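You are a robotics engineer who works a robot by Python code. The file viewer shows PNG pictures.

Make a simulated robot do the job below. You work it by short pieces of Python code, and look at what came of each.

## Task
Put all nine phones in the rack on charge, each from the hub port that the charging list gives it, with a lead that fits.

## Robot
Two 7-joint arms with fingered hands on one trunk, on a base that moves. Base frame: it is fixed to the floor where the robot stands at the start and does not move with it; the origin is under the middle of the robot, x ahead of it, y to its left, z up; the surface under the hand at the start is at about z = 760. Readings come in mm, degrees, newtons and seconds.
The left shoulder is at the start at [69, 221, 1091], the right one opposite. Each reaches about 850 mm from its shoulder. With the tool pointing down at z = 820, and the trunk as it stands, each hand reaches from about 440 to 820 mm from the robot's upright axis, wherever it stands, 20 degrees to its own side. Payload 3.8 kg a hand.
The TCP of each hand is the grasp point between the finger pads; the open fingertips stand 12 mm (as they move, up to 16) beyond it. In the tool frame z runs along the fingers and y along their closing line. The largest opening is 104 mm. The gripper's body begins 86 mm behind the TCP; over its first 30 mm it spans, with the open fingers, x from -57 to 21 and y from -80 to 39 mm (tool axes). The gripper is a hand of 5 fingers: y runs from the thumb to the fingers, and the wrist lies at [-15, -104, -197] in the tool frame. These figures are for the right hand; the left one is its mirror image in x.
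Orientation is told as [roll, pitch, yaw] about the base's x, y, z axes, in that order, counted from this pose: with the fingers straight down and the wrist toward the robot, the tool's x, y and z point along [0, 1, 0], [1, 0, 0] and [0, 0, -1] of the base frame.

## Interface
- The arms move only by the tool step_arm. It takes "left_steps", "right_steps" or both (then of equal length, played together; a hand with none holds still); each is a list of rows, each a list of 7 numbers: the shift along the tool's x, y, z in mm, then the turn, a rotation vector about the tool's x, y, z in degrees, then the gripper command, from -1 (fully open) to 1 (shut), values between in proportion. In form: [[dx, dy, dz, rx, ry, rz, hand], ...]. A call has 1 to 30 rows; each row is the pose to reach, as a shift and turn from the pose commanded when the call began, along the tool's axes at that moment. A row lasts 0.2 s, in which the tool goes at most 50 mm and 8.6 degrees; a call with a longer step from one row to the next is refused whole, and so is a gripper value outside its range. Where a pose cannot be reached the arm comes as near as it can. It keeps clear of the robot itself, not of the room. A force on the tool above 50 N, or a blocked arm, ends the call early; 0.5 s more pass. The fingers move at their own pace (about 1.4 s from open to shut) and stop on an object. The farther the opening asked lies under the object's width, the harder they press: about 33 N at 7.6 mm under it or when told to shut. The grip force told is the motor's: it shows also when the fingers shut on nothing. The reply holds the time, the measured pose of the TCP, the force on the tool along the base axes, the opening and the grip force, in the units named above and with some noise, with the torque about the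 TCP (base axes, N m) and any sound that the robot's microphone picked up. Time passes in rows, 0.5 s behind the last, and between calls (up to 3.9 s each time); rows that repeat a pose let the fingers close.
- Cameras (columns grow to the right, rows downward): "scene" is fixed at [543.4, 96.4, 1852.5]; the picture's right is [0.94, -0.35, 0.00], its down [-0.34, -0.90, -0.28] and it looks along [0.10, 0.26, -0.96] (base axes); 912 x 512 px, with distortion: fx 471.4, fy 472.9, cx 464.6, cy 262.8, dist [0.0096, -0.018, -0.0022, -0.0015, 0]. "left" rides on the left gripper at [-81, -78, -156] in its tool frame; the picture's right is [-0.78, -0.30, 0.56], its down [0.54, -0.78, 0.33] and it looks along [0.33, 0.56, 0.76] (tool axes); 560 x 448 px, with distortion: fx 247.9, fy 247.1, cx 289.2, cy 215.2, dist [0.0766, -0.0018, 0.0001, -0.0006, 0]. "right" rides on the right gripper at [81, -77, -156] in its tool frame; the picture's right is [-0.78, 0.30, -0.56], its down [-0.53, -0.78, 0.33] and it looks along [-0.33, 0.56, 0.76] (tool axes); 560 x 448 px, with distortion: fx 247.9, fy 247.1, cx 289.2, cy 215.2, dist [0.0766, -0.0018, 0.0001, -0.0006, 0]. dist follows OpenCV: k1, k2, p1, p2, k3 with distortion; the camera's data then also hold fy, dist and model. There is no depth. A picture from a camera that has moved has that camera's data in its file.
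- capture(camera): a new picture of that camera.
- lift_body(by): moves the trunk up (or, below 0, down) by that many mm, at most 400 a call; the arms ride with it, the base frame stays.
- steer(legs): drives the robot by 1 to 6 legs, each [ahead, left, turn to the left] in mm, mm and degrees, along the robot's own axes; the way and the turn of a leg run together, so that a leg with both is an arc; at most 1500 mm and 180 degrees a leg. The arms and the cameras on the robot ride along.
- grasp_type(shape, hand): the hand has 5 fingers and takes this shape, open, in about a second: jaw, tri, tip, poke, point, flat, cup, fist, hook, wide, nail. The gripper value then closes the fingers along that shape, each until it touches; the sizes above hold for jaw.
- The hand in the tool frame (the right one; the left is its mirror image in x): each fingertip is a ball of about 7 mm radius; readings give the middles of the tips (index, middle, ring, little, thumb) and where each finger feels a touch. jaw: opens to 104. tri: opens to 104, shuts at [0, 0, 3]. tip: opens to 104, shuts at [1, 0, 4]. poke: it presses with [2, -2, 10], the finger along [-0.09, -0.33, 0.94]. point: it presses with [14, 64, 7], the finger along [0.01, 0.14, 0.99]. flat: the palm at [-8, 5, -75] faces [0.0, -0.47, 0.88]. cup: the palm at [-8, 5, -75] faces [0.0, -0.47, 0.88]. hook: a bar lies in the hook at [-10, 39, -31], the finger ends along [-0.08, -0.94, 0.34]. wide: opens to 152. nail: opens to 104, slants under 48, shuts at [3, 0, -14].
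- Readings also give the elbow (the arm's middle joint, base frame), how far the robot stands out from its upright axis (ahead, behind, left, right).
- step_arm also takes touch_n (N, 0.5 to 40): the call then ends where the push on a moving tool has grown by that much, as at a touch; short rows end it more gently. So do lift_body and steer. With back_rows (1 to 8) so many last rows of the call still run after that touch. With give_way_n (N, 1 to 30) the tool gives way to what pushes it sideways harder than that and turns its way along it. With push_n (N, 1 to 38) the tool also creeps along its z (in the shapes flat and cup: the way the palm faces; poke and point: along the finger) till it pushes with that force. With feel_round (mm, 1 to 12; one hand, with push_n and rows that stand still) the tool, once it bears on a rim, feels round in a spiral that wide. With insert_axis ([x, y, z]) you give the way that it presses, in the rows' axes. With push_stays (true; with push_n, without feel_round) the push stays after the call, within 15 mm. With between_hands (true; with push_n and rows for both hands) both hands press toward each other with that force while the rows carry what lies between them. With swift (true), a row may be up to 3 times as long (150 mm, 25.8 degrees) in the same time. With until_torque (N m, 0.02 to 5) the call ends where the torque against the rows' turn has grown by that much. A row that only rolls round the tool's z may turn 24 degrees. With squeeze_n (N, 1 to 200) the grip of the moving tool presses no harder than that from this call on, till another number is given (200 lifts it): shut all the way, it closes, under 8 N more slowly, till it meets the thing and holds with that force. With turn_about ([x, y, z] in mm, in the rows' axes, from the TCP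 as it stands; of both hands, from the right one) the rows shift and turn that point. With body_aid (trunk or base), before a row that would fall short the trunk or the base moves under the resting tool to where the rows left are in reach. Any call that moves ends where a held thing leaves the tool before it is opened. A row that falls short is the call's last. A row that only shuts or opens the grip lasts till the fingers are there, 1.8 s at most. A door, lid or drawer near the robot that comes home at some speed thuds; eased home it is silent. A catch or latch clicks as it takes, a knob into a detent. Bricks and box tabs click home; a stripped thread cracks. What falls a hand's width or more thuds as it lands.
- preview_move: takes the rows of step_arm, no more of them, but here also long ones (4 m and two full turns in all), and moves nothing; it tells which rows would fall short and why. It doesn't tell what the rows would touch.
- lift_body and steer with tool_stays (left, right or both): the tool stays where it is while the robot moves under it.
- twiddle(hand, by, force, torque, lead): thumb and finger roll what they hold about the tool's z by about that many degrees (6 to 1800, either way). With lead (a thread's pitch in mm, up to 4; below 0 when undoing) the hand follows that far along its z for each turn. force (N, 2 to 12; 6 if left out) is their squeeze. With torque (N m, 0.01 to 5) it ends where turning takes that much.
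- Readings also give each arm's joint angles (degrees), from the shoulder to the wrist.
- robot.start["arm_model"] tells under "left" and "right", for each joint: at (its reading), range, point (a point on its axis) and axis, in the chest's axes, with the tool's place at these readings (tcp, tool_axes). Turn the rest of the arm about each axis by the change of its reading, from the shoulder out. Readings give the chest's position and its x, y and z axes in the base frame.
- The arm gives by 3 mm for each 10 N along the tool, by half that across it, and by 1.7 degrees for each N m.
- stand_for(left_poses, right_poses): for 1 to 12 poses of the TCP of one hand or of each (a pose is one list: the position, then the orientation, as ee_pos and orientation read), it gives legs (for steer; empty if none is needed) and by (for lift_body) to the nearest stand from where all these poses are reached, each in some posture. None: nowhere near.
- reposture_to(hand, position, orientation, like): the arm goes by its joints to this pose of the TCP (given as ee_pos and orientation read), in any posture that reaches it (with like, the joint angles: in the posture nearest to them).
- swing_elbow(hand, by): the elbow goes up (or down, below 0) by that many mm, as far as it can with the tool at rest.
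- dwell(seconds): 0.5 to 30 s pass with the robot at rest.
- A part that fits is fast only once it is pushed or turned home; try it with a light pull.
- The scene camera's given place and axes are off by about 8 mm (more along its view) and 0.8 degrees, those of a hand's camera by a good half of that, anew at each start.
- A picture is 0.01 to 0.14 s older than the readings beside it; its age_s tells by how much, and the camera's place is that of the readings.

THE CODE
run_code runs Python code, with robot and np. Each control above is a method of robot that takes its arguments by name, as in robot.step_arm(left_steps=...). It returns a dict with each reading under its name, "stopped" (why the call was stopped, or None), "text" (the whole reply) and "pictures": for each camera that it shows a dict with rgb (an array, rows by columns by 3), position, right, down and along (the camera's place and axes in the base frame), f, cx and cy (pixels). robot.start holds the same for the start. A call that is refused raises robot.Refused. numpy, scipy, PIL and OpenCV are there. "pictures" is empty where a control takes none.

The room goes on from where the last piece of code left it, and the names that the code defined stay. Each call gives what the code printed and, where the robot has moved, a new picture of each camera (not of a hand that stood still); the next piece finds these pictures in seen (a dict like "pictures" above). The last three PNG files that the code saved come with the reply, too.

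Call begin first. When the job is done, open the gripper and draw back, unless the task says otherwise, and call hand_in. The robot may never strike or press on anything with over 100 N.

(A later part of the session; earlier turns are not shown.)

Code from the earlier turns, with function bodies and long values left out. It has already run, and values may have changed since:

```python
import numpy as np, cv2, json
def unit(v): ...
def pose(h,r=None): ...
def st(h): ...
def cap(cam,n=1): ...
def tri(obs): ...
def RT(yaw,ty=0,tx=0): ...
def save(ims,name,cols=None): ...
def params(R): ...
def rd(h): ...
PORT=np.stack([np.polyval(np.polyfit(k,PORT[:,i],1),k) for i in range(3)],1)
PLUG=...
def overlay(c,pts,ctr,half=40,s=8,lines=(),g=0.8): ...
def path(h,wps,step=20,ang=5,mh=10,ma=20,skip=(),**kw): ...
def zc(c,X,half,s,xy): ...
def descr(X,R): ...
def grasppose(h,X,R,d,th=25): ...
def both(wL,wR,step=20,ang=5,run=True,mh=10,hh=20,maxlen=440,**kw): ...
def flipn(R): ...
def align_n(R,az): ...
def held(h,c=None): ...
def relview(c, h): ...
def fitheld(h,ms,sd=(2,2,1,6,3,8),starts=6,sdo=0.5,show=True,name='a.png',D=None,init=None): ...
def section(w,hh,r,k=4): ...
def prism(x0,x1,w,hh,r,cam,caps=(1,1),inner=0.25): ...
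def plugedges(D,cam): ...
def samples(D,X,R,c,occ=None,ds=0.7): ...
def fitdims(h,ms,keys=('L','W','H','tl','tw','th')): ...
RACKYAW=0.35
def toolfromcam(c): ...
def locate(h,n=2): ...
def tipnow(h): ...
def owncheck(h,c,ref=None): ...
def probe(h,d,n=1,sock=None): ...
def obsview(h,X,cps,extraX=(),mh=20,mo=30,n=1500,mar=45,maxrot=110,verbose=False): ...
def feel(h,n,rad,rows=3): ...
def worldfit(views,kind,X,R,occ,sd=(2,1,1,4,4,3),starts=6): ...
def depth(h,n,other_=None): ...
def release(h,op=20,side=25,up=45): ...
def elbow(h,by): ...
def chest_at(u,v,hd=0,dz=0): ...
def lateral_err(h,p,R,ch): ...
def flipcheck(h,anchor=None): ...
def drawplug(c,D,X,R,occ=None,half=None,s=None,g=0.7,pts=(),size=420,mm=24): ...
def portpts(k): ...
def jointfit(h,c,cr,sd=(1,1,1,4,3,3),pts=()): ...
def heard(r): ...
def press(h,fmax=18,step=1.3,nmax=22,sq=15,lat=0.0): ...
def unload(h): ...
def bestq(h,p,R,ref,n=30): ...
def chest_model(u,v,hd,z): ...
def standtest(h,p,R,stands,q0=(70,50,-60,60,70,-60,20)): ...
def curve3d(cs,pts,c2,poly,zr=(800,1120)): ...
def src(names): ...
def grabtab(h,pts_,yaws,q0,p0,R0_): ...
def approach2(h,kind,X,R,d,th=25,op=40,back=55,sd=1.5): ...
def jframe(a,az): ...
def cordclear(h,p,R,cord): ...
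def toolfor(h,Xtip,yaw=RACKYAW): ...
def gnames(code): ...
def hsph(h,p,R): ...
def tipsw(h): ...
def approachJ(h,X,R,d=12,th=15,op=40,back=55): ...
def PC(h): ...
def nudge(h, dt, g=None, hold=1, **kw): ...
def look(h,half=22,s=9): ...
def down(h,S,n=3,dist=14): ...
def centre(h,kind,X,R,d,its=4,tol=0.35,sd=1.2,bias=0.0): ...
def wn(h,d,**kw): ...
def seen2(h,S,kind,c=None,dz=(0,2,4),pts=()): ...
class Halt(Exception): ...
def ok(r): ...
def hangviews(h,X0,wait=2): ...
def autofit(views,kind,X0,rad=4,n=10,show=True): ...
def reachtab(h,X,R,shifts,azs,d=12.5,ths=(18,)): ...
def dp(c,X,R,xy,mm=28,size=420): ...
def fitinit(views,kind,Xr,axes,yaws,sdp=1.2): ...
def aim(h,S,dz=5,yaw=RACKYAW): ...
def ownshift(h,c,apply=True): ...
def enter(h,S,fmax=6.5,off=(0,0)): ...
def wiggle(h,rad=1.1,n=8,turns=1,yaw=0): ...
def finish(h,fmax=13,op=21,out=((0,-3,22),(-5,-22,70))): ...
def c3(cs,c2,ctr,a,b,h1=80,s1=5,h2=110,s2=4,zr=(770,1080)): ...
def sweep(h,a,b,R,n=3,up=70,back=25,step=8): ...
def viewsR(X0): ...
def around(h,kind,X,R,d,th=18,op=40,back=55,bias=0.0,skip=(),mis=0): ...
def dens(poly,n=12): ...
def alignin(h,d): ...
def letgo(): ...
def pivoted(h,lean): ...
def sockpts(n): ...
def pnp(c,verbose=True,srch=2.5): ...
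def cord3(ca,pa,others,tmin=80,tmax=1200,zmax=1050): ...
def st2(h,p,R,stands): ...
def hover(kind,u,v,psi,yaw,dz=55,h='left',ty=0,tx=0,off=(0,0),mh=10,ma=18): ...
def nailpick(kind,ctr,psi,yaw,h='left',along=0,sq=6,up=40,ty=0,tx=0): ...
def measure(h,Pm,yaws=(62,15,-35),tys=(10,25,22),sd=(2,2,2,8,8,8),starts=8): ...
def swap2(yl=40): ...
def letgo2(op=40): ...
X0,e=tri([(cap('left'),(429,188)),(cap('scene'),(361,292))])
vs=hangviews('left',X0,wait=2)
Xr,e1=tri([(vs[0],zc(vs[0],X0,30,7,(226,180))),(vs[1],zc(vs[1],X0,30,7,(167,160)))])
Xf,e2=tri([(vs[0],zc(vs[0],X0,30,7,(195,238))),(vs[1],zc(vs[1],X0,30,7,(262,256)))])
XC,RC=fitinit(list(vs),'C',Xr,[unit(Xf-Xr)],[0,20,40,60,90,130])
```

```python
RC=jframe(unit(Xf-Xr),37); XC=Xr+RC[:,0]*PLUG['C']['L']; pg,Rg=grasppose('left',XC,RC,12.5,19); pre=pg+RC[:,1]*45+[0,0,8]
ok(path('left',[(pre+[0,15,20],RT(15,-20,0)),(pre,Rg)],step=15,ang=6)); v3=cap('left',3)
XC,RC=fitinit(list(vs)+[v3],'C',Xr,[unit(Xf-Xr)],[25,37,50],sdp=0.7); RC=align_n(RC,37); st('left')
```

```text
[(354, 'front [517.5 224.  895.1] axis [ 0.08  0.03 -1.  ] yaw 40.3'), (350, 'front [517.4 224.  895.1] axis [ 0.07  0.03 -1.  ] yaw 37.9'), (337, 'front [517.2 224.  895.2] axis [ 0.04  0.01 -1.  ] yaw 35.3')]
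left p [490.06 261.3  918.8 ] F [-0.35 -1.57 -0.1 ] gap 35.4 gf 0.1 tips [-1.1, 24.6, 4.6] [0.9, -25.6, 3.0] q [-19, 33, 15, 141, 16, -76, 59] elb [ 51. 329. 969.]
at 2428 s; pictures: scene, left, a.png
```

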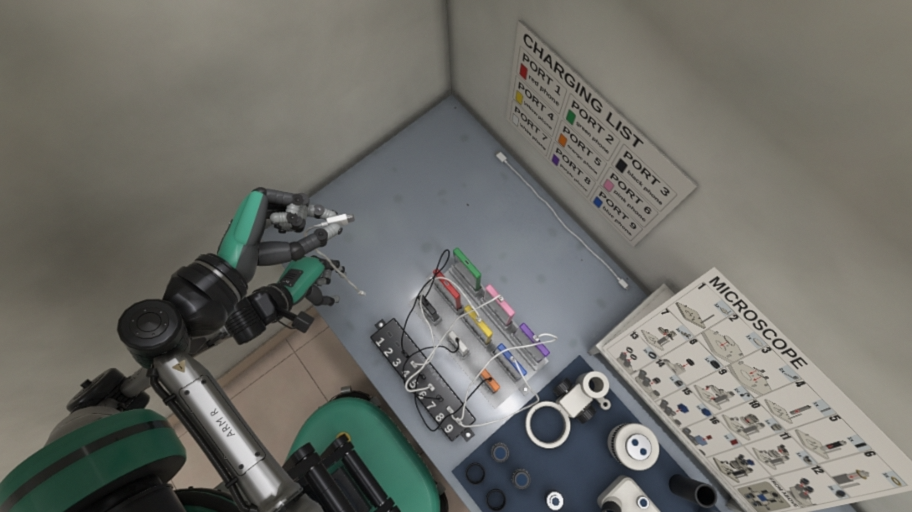

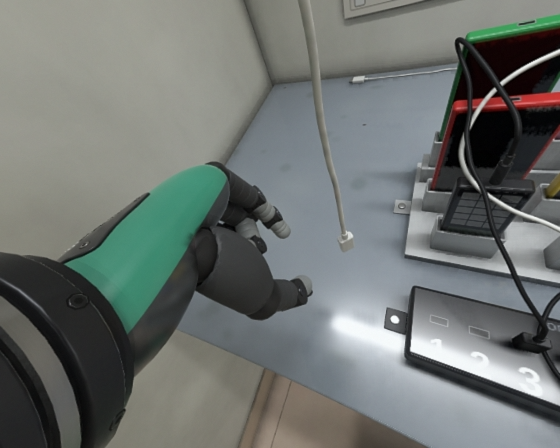

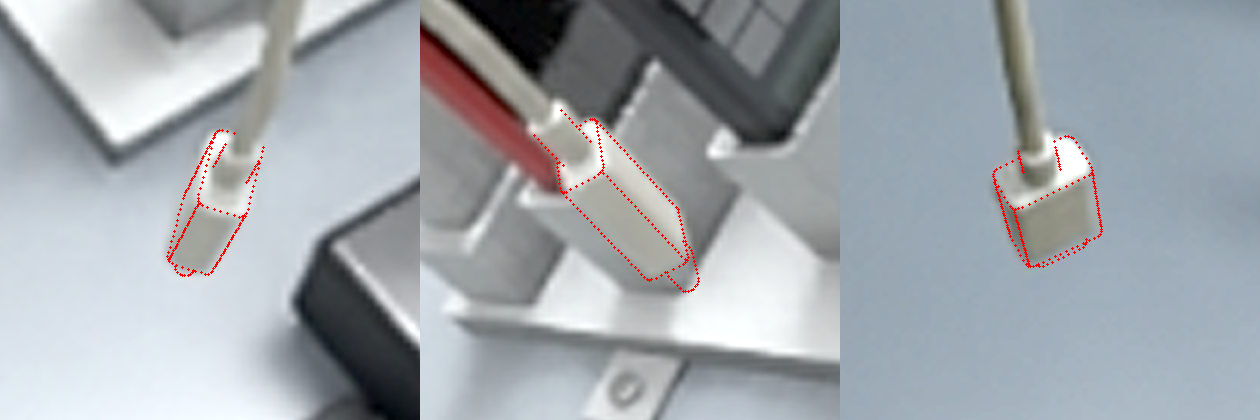

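```python
ims=around('left','C',XC,RC,13,th=18,back=42)
r=nudge('left',[0,0,0],g=1,hold=6,squeeze_n=7); save(ims+[look('left')],'a.png'); st('left'); alignin('left',13)
```

```text
grasp [515.81 224.54 911.2 ] [ 38.53 -19.58  -5.14]
in [ 0.04 -1.41 -1.98 -0.6  -0.58  0.27] 0.61
off [ 1.27 -0.13  1.09] score 0.68
off [ 0.04  0.29 -0.18] score 0.67
left p [513.32 223.01 912.  ] F [0.13 0.06 0.2 ] gap 25.9 gf 0.0 tips [0.0, 19.2, 4.3] [-0.2, -20.1, 3.0] q [-9, 31, 1, 138, 5, -82, 66] elb [ 92. 320. 954.]
0.0 6.8 [-3.2, 5.2, 4.8] [0.2, -12.3, 3.6] [[-1.5, -0.1, 3.4], None, None, None, [-0.3, -7.5, 4.3]] shift [-0.    1.25 -0.62]
left p [513.48 223.17 911.9 ] F [ 0.51  0.24 -0.7 ] gap 0.0 gf 6.8 tips [-3.2, 5.2, 4.8] [0.2, -12.3, 3.6] q [-9, 31, 1, 138, 5, -82, 66] elb [ 92. 320. 954.]
at 2436 s; pictures: scene, left, a.png
```

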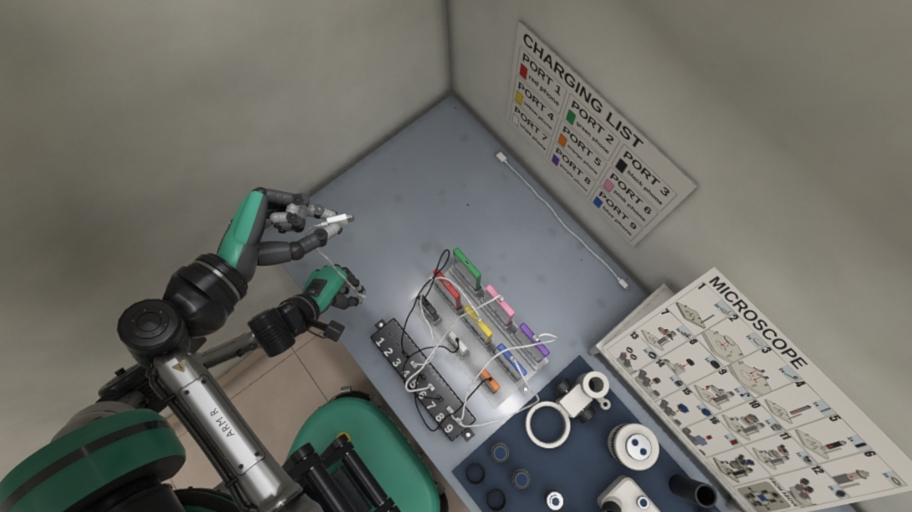

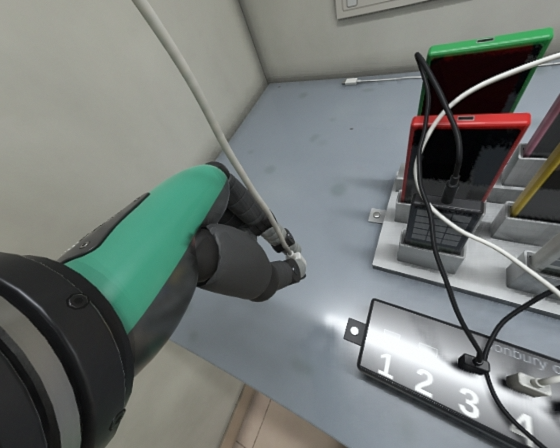

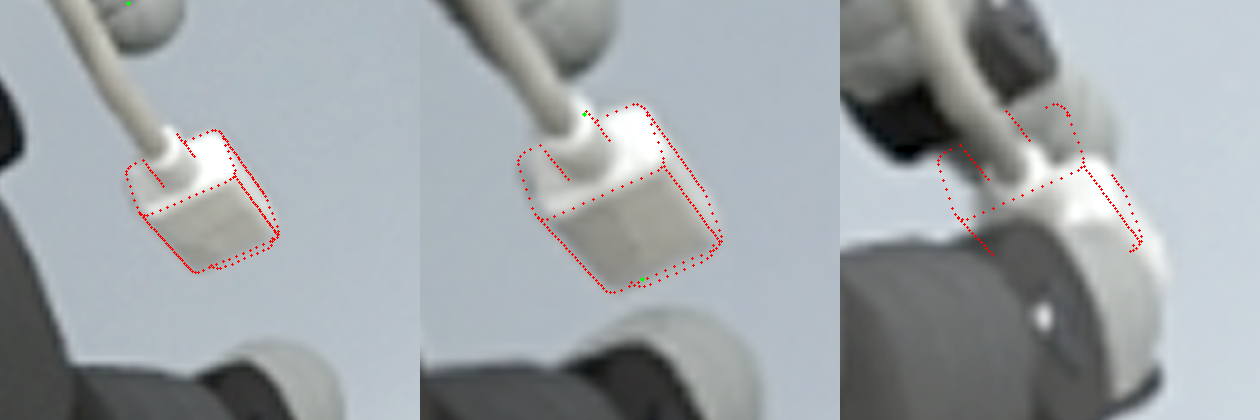

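```python
Pm=np.array([660,50,1190.])
wL=[(np.array([545,235,975.]),RT(15,-22)),(np.array([610,200,1090.]),RT(-10,-25)),(Pm,RT(-45,-15))]
wR=[(np.array([560,100,1280.]),RT(55,-35)),(np.array([640,-30,1240.]),RT(35,-10,-35)),(Pm+[61,-110,-25],RT(20,0,-60))]
r=both(wL,wR,step=16,maxlen=410); st('left'); st('right')
if r is not None and not r['stopped']: measure('left',Pm); st('left')
```

```text
left p [ 659.1    49.31 1190.9 ] F [-0.03 -0.09 -0.8 ] gap 0.0 gf 7.6 tips [-0.8, 6.1, 5.6] [0.6, -10.8, 4.5] q [80, 19, -27, 72, 70, -101, -3] elb [ 398.  252. 1158.]
right p [ 718.74  -60.31 1164.6 ] F [-0.11  0.89 -0.3 ] gap 5.4 gf 7.8 tips [1.6, 8.7, 4.1] [0.5, -9.7, 2.5] q [80, 40, -78, 108, -15, -46, 89] elb [ 359. -436. 1145.]
fits [(-957, [6.1, -1.8, 25.8]), (-881, [5.8, -2.7, 26.0]), (-740, [4.3, -3.7, 18.4])] delta [ 3.48  0.63  2.4   6.62  1.79 -0.23] offs [ 0.1   0.33  0.49 -0.07  0.02 -0.07 -0.09  0.11 -0.04]
tip [ 6.11 -1.75 25.77] axis [ 0.31 -0.03  0.95] n [-0.1   0.99  0.06] pinch [-16.52   0.38  -1.42]
left p [ 660.05   49.6  1191.  ] F [ 0.03 -0.22  0.1 ] gap 0.0 gf 7.1 tips [-1.4, 5.8, 4.1] [0.6, -10.6, 3.4] q [76, 20, -37, 99, 30, -113, 78] elb [ 391.  253. 1134.]
at 2449 s; pictures: scene, right, left, a.png
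```

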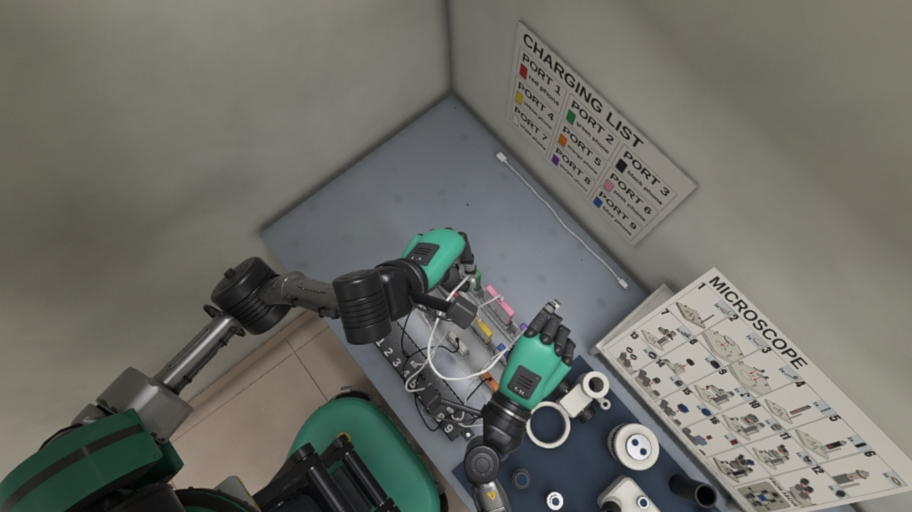

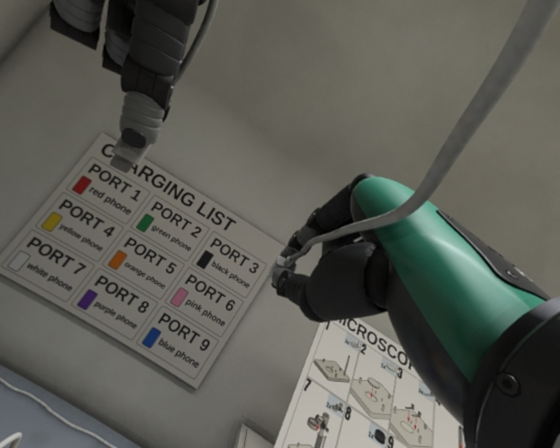

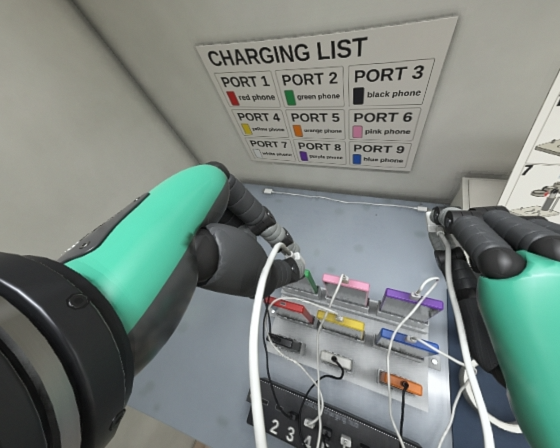

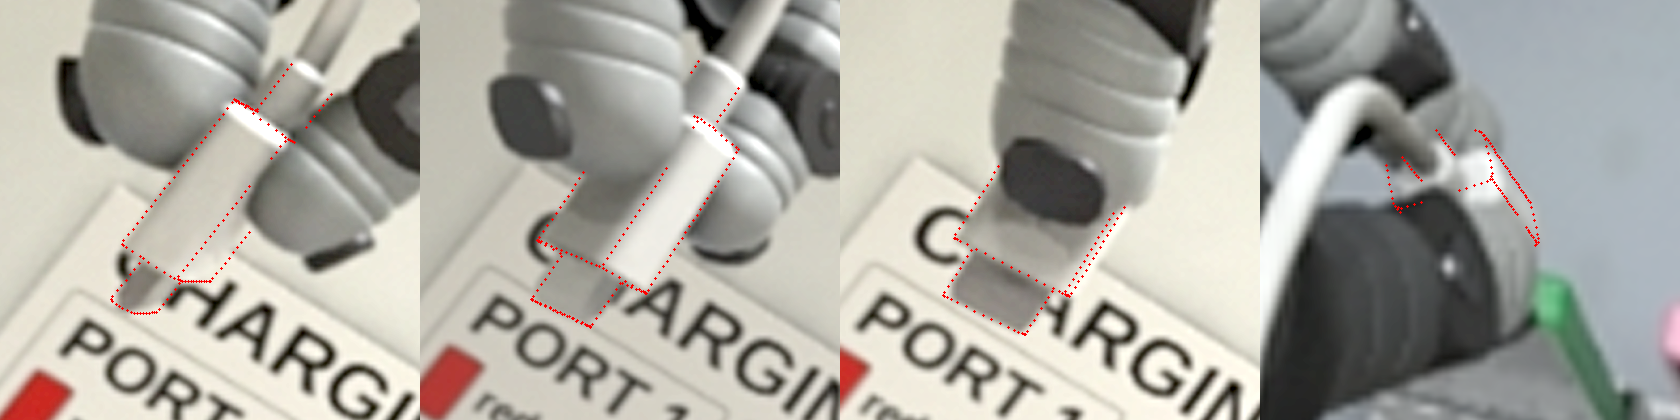

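```python
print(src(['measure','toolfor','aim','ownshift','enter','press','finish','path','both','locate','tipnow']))
print(pose('left'),pose('right'))
for c in ['scene','left','right']:
    v=cap(c); save(v['rgb'],c+'.png')
```

```text
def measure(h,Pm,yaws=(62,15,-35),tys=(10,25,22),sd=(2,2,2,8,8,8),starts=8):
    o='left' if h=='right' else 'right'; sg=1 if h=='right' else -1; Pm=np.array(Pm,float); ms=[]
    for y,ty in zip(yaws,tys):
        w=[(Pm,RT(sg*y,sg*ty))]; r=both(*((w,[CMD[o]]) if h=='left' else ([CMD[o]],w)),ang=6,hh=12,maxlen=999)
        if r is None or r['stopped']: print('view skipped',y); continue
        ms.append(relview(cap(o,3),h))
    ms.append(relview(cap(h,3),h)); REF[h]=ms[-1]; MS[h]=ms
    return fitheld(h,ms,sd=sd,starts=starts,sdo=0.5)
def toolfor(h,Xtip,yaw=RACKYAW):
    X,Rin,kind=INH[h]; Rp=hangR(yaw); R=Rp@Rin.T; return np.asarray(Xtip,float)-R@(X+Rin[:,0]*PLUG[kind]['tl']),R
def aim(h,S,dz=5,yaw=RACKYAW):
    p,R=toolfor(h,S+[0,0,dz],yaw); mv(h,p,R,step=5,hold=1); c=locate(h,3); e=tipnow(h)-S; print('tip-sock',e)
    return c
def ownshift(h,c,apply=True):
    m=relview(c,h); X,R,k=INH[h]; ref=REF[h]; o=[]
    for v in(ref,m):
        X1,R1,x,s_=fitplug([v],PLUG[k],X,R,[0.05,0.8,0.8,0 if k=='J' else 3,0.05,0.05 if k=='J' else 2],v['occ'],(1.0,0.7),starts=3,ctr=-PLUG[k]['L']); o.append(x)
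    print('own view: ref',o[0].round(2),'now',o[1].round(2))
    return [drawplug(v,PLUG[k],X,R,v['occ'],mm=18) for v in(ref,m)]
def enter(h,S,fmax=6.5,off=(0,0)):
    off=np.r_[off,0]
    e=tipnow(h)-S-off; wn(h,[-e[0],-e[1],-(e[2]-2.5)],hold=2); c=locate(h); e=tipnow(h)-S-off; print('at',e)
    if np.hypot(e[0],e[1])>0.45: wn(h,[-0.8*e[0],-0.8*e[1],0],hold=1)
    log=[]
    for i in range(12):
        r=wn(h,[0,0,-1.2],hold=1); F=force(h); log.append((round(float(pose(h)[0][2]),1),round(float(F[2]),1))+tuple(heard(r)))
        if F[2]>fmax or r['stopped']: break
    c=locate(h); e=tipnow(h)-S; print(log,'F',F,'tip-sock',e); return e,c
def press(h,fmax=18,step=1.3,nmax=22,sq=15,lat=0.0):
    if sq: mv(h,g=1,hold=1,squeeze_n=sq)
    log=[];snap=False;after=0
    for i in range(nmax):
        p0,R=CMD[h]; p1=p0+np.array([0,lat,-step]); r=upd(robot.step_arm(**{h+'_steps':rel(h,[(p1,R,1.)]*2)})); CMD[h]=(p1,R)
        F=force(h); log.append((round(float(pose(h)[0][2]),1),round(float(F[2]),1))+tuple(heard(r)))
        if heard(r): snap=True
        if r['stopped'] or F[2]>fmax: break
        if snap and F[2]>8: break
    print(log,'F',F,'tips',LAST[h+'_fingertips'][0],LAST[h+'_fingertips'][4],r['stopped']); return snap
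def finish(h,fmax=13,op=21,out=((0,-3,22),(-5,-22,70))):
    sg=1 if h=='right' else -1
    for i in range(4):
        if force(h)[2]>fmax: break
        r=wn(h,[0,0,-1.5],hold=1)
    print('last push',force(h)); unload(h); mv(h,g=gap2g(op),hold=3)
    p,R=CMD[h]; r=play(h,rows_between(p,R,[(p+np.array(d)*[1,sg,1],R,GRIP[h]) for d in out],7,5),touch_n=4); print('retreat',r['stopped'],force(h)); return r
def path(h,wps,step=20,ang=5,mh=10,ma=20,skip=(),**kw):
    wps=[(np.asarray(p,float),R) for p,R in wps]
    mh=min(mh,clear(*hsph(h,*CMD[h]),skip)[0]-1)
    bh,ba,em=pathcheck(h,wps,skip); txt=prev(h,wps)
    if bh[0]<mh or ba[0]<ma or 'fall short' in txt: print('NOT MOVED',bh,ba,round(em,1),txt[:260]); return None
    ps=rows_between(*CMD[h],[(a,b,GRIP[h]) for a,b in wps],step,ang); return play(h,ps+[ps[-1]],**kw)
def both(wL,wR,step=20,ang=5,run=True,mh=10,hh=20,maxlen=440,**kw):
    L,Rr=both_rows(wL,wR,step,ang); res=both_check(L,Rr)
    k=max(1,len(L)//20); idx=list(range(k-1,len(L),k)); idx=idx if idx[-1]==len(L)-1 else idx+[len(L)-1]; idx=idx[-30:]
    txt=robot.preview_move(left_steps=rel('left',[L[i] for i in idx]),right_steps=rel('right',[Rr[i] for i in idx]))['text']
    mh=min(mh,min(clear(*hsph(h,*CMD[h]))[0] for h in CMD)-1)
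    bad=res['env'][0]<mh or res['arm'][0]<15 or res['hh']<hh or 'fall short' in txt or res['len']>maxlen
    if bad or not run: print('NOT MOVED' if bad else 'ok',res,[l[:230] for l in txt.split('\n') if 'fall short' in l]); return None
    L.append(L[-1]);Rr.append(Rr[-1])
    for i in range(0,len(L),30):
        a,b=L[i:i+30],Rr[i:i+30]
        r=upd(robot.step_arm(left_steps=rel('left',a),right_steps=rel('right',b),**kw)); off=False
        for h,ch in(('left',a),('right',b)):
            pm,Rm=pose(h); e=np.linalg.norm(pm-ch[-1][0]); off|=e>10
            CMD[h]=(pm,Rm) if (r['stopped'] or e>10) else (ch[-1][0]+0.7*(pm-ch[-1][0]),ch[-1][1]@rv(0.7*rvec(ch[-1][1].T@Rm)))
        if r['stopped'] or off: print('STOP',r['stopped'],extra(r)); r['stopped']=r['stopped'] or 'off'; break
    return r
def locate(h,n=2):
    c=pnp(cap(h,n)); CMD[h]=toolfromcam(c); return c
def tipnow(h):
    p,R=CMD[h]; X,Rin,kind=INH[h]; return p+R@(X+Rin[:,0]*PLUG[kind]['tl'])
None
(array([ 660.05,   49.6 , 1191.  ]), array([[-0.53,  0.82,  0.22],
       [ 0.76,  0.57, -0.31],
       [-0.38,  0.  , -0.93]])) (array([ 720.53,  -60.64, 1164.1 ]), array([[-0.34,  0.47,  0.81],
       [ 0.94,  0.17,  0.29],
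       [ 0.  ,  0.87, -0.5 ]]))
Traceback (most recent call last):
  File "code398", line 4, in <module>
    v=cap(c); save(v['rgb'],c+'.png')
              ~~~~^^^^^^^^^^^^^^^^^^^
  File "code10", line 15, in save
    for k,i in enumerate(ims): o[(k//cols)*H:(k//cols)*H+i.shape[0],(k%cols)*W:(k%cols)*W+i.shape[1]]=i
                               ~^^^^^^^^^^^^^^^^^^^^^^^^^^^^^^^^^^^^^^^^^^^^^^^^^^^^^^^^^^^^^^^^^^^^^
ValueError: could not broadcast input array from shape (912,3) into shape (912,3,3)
at 2449 s; pictures: none, as the robot has not moved
```

```python
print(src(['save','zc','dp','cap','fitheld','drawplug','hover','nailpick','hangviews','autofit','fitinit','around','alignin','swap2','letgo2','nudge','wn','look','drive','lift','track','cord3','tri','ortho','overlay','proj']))
vs={c:cap(c) for c in ['scene','left','right']}
from PIL import Image
for c in vs: Image.fromarray(vs[c]['rgb']).save(c+'.png')
```

```text
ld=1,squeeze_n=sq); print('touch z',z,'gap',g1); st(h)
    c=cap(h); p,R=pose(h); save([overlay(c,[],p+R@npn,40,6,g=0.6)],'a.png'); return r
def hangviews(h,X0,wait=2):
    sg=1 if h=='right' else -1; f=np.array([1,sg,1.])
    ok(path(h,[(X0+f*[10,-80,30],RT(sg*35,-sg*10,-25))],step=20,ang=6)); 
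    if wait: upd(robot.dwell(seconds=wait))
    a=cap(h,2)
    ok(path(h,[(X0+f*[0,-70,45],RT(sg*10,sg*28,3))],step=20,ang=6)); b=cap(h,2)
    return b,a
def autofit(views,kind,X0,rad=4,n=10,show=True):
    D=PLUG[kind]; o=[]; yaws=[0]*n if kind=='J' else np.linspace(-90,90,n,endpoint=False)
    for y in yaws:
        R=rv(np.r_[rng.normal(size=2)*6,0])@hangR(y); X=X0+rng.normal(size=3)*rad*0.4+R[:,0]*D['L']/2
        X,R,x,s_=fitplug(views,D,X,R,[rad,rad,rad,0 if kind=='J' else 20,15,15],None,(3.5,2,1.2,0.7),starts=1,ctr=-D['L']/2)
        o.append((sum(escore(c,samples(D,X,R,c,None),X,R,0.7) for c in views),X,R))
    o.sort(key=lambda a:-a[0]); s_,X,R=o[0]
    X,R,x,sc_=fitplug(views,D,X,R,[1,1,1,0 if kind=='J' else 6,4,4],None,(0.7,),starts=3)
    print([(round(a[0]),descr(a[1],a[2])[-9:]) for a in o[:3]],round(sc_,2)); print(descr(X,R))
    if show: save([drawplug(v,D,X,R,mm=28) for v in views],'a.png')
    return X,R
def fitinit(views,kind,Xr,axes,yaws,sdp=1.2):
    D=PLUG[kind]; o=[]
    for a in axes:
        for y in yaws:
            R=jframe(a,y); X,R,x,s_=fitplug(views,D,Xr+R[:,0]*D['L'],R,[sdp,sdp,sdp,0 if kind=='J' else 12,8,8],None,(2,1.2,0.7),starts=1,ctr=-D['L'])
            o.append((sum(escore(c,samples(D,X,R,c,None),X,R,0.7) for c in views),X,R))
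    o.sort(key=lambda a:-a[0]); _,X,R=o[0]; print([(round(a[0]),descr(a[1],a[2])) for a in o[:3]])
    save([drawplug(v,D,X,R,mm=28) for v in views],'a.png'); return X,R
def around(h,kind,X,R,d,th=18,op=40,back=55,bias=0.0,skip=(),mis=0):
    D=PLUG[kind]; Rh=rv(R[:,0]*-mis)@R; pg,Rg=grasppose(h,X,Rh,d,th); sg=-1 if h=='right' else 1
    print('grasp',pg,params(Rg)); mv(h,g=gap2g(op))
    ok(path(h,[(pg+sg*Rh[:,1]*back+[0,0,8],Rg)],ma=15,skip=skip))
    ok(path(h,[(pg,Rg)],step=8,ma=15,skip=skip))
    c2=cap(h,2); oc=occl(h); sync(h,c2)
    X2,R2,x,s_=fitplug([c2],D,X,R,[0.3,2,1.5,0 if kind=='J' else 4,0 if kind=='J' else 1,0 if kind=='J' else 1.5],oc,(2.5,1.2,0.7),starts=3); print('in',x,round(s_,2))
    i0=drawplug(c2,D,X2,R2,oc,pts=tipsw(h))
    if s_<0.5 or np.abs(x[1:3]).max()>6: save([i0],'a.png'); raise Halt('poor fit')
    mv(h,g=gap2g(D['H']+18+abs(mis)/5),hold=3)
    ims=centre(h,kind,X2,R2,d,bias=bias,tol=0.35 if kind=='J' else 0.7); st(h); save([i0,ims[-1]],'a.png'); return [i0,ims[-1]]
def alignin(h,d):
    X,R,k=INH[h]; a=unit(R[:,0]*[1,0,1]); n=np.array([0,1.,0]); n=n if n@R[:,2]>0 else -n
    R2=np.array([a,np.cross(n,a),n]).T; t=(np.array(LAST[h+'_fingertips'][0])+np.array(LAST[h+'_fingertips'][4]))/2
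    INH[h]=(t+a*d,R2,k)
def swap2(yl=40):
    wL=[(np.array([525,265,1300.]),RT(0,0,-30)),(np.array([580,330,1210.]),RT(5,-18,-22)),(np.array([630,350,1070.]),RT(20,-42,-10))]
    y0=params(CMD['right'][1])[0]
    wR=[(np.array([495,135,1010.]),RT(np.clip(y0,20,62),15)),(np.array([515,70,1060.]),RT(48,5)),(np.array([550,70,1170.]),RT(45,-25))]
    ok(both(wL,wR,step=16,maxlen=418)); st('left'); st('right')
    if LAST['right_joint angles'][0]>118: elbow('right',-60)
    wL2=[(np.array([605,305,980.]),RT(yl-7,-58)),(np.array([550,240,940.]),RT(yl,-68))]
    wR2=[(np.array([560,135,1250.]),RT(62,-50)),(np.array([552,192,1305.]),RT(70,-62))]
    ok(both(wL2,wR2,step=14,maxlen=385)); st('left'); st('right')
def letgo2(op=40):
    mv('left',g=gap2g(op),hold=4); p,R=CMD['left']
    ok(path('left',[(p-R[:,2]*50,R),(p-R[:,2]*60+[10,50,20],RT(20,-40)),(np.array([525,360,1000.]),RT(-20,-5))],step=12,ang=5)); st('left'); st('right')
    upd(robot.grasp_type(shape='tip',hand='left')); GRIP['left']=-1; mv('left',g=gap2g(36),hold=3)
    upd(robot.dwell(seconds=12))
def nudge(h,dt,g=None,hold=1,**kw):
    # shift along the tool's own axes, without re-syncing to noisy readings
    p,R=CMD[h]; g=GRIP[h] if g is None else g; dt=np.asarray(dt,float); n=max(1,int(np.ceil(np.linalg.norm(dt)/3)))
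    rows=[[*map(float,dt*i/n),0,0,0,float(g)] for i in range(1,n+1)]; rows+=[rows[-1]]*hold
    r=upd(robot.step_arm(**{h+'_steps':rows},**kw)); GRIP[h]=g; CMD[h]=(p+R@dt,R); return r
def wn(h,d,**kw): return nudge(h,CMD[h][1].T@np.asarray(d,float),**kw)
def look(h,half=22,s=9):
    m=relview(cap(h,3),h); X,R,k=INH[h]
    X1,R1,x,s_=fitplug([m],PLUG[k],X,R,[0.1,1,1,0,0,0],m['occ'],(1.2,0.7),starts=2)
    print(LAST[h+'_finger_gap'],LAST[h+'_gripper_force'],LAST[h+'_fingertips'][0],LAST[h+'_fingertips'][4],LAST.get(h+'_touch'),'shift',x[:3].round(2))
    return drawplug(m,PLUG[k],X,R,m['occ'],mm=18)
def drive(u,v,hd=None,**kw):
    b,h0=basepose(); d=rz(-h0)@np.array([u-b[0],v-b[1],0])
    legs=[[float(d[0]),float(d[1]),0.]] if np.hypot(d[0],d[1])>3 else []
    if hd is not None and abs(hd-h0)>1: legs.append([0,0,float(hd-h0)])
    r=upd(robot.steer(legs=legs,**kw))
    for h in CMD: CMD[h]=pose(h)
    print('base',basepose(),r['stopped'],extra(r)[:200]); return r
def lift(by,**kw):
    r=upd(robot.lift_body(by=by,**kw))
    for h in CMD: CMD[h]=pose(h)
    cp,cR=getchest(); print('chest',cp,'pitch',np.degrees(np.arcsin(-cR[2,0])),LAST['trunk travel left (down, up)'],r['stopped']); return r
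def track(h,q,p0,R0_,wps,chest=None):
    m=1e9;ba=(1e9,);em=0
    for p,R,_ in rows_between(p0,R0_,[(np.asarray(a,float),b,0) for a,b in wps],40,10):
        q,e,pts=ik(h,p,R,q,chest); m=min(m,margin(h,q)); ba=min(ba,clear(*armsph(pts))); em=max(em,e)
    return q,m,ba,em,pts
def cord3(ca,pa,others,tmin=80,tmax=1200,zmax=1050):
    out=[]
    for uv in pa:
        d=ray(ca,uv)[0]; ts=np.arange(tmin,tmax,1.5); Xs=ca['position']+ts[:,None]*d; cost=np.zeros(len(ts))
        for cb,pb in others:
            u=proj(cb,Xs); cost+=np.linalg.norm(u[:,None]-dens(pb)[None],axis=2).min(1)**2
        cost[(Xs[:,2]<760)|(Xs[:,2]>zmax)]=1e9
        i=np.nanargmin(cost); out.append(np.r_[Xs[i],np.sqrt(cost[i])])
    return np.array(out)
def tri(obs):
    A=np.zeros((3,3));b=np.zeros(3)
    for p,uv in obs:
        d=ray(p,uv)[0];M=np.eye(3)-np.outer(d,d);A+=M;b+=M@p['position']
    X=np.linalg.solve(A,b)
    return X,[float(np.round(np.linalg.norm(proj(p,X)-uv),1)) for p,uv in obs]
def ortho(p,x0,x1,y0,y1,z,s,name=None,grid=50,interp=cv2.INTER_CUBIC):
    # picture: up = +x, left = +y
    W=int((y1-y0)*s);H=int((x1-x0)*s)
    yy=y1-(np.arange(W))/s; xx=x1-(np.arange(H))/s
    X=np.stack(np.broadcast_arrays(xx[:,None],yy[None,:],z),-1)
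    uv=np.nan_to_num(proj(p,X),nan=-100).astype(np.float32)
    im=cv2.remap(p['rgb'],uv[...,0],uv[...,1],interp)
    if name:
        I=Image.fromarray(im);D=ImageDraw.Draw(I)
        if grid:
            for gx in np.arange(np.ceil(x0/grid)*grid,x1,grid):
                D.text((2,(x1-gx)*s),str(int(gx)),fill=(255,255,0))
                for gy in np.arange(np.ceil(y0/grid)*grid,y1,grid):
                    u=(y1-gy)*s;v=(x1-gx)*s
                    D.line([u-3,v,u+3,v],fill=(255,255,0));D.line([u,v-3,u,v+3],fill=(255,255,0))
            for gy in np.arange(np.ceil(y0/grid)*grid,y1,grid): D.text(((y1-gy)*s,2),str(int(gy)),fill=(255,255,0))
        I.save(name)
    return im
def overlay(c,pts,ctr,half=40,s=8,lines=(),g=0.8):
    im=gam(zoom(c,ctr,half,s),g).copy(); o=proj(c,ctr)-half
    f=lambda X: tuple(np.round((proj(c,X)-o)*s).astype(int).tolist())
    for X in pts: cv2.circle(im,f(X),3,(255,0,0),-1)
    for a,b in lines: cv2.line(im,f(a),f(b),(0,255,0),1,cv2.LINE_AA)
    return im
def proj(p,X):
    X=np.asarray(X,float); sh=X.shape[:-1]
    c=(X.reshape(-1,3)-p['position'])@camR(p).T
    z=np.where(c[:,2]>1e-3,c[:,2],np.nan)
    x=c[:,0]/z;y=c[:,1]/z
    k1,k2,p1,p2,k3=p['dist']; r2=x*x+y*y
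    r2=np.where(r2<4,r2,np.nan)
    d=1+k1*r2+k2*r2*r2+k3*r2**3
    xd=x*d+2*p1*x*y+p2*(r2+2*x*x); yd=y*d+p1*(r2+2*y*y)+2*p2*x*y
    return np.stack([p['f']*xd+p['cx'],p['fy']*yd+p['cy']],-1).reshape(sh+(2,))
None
at 2449 s; pictures: scene.png, left.png, right.png
```

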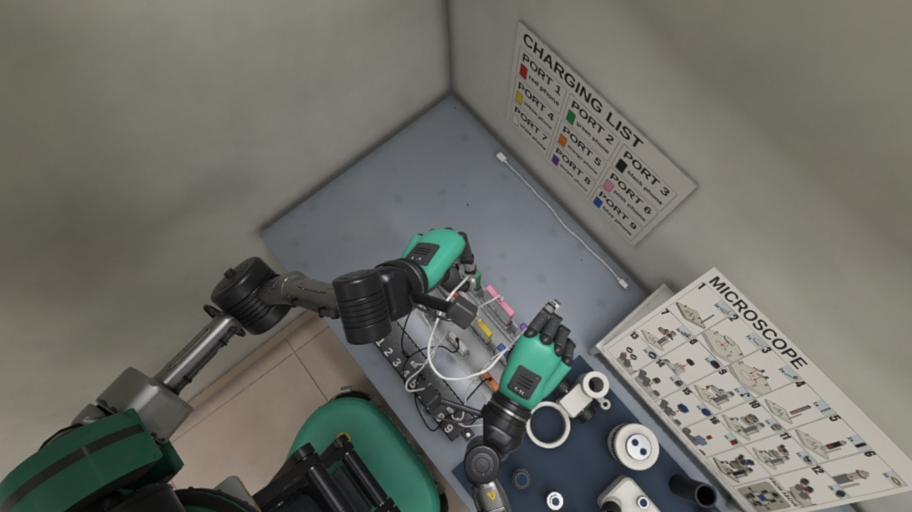

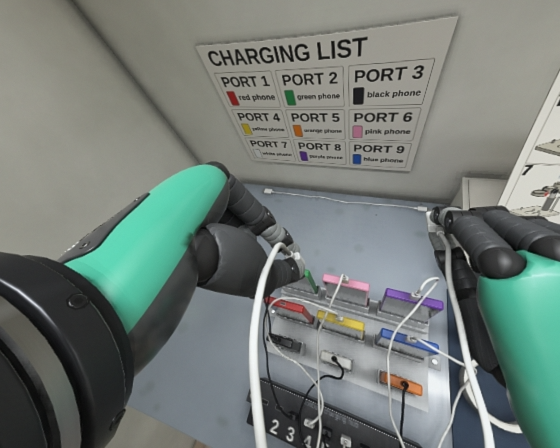

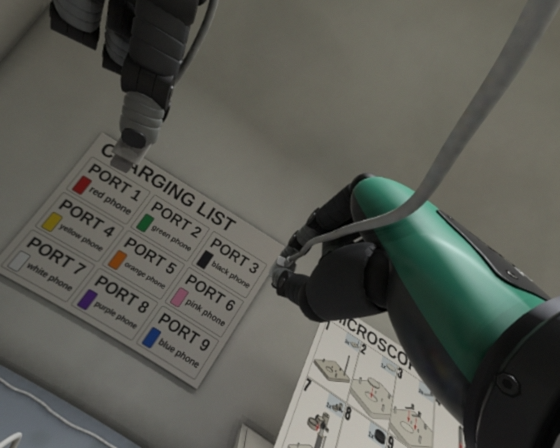

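```python
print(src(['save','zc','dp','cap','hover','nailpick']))
Pm=np.array([660,0,1190.])
ok(both([(Pm+[61,110,-25],RT(-20,0,-60))],[(Pm,RT(55,12))],step=15,ang=6,hh=12))
st('left');st('right')
r=measure('right',Pm)
```

```text
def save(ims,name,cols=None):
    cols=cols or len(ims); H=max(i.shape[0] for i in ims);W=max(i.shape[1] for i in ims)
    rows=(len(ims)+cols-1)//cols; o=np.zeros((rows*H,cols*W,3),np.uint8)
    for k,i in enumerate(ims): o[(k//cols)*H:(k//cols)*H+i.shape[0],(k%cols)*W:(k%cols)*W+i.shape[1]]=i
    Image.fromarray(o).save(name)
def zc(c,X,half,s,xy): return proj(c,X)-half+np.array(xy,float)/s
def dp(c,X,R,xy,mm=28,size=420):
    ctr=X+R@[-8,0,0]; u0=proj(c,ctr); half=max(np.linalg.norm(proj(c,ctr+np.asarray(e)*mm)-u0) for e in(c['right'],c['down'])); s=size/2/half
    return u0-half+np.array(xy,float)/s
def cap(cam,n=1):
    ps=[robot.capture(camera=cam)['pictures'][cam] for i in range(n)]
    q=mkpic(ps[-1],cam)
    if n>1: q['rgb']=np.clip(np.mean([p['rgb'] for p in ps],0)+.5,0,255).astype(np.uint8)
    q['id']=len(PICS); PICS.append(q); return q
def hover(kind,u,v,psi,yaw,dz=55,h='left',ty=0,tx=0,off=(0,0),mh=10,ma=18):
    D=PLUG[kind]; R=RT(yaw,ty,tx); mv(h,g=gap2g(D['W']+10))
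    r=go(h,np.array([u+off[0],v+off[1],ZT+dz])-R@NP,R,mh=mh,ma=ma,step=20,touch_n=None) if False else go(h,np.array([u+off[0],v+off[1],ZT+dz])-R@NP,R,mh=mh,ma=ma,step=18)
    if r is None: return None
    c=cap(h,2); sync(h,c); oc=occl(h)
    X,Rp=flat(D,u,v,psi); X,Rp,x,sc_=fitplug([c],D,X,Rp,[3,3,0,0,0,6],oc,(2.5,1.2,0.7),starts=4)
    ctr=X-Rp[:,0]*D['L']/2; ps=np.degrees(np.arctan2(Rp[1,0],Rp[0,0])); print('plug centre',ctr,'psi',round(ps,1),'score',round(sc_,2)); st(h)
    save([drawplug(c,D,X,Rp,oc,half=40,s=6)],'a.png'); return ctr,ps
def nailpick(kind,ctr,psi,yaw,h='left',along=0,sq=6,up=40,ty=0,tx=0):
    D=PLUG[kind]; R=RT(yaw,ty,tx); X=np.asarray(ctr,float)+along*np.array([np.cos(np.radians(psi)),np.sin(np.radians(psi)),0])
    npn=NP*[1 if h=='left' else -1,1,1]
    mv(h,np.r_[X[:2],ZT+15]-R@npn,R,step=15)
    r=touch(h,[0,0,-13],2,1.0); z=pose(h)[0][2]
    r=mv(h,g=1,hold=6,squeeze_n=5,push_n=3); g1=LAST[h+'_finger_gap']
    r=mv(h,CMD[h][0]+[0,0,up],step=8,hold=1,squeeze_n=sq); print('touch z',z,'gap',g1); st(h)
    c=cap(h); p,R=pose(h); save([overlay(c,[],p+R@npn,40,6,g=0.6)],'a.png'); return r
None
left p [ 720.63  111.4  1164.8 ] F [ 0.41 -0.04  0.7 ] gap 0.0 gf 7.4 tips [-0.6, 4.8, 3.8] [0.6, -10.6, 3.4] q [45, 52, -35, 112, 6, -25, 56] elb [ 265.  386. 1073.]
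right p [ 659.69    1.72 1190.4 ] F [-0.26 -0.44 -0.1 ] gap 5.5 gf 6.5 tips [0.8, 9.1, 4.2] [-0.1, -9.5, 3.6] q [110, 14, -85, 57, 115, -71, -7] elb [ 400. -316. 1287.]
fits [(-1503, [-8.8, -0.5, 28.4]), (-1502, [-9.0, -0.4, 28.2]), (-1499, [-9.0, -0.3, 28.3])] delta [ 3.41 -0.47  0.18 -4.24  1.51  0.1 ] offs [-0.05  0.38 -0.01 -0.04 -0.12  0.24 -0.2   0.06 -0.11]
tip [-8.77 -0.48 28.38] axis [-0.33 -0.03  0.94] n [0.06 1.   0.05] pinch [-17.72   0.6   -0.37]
at 2457 s; pictures: scene, right, left, a.png
```

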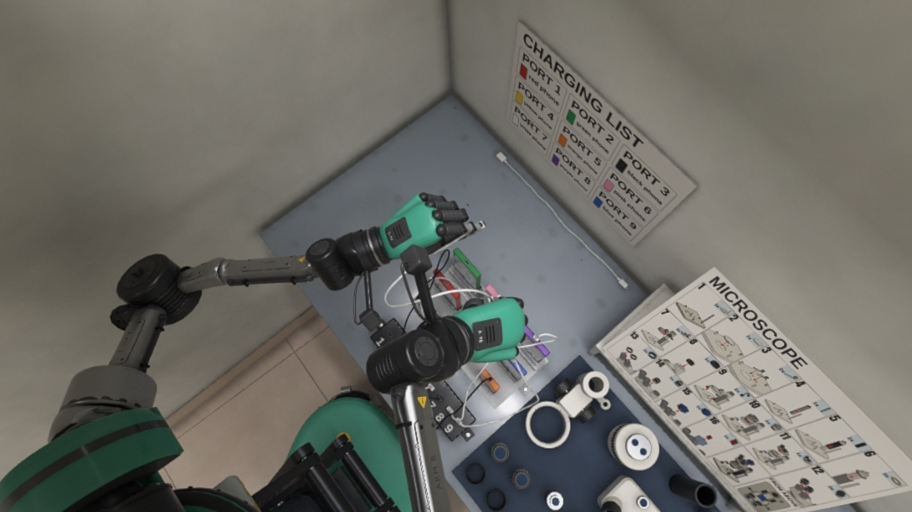

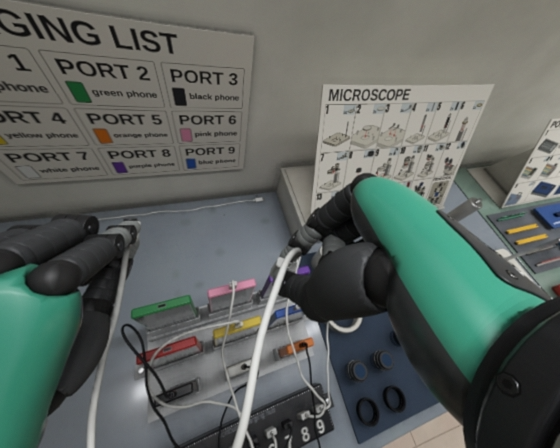

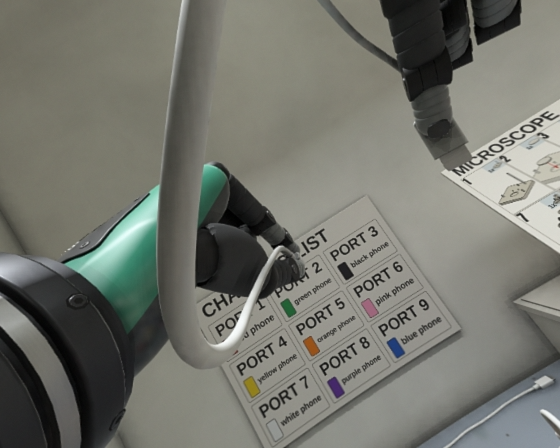

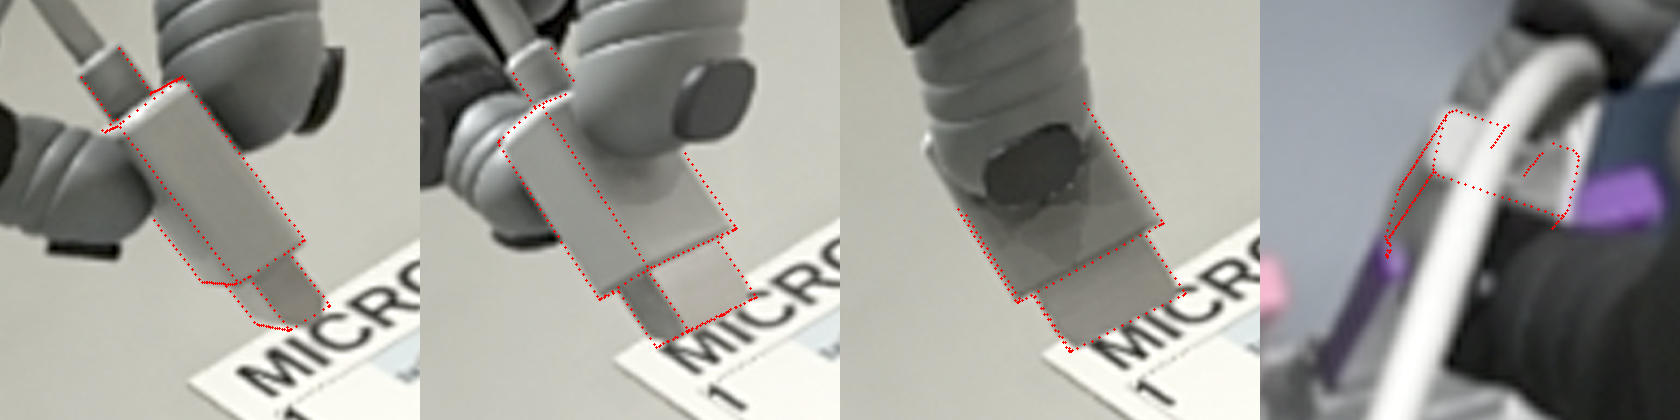

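```python
S=np.array(PORT[0]); print(S, RACKYAW)
p,R=toolfor('right',S+[0,5,130]); print(p,params(R))
ok(both([(np.array([660,220,1170.]),RT(-15,-15,-30)),(np.array([570,290,1100.]),RT(-10,-30))],[(np.array([580,60,1100.]),RT(0,20)),(p,R)],step=15,ang=6))
st('left');st('right')
c=cap('right',2); Image.fromarray(overlay(c,[S,PORT[1],PORT[2]],S,110,4)).save('a.png')
```

```text
[505.45 143.25 795.93] 0.35
[505.08 147.22 955.62] [-3.37 19.19 -1.6 ]
left p [ 569.97  288.98 1099.  ] F [ 0.12 -0.26  0.  ] gap 0.0 gf 7.1 tips [-2.2, 3.8, 4.2] [0.6, -10.6, 3.4] q [62, 87, -46, 100, 115, -61, 8] elb [ 164.  457. 1200.]
right p [504.5  147.04 955.7 ] F [ 0.4   0.81 -0.2 ] gap 5.5 gf 6.8 tips [0.8, 9.1, 4.2] [-0.1, -9.5, 3.6] q [108, -4, -111, 99, 54, -66, 128] elb [ 409. -227. 1257.]
at 2463 s; pictures: scene, right, left, a.png
```

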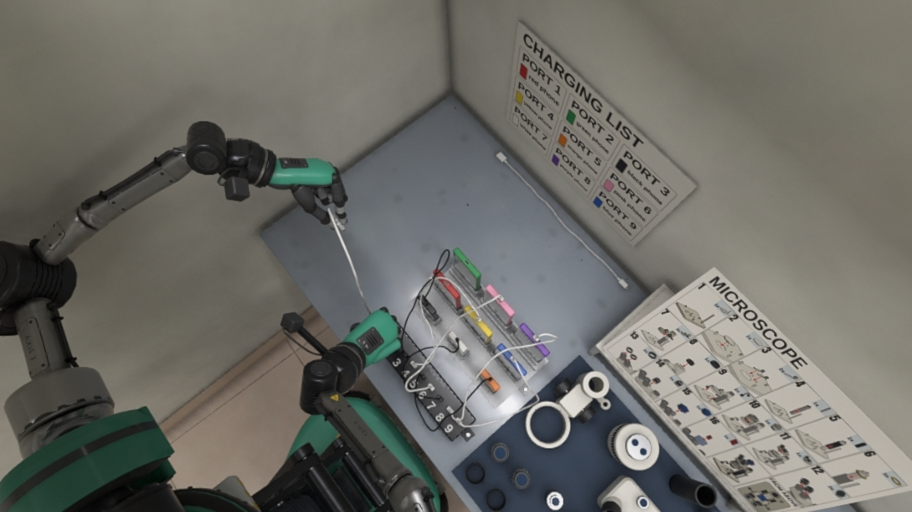

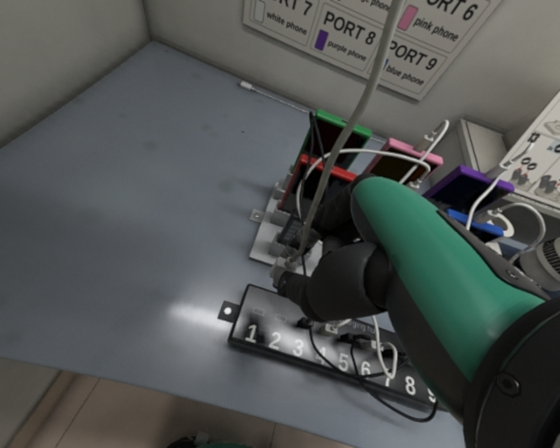

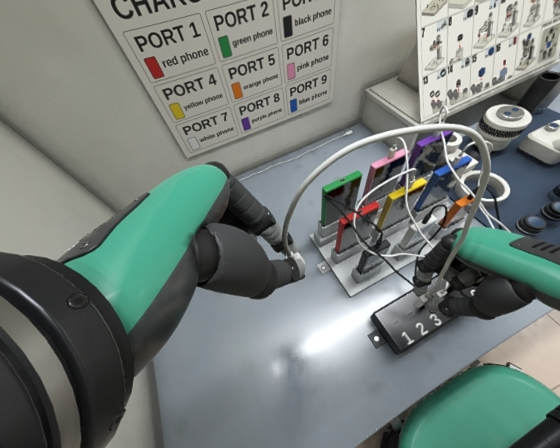

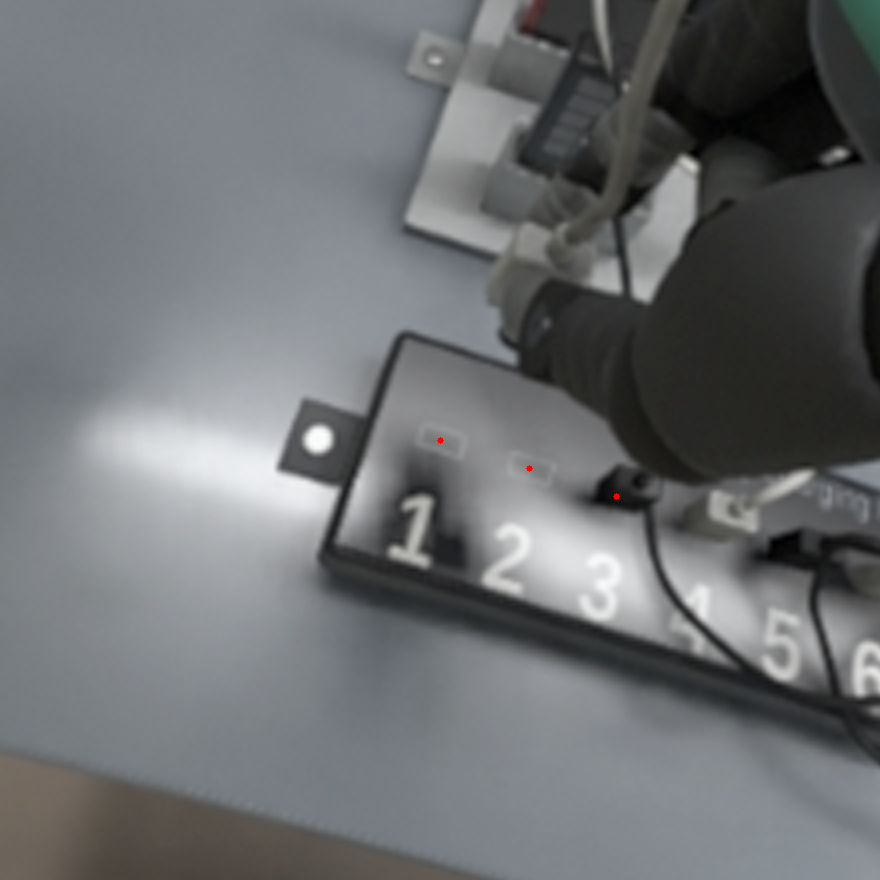

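```python
ok(path('right',[toolfor('right',S+[0,10,60]),toolfor('right',S+[0,0,25]),toolfor('right',S+[0,0,7])],step=8,touch_n=5))
st('right')
c=aim('right',S); ims=ownshift('right',c); cl=cap('left',2)
save([overlay(c,[S,tipnow('right')],S,35,6),overlay(cl,[S,tipnow('right')],S,35,6)]+ims,'a.png')
```

```text
right p [504.63 141.79 832.3 ] F [ 0.   0.  -0.2] gap 5.5 gf 7.5 tips [0.8, 9.1, 4.2] [-0.1, -9.5, 3.6] q [80, -1, -109, 91, 29, -69, 123] elb [ 400. -239. 1119.]
pnp [1, 2] [-0.3  -0.13  0.24  0.01 -0.    0.03] rms 0.07
tip-sock [ 0.22 -0.93  5.5 ]
own view: ref [ 0.01 -0.32  0.1   1.47  0.    1.19] now [-0.    0.6   0.48  0.39  0.    1.19]
at 2469 s; pictures: scene, right, a.png
```

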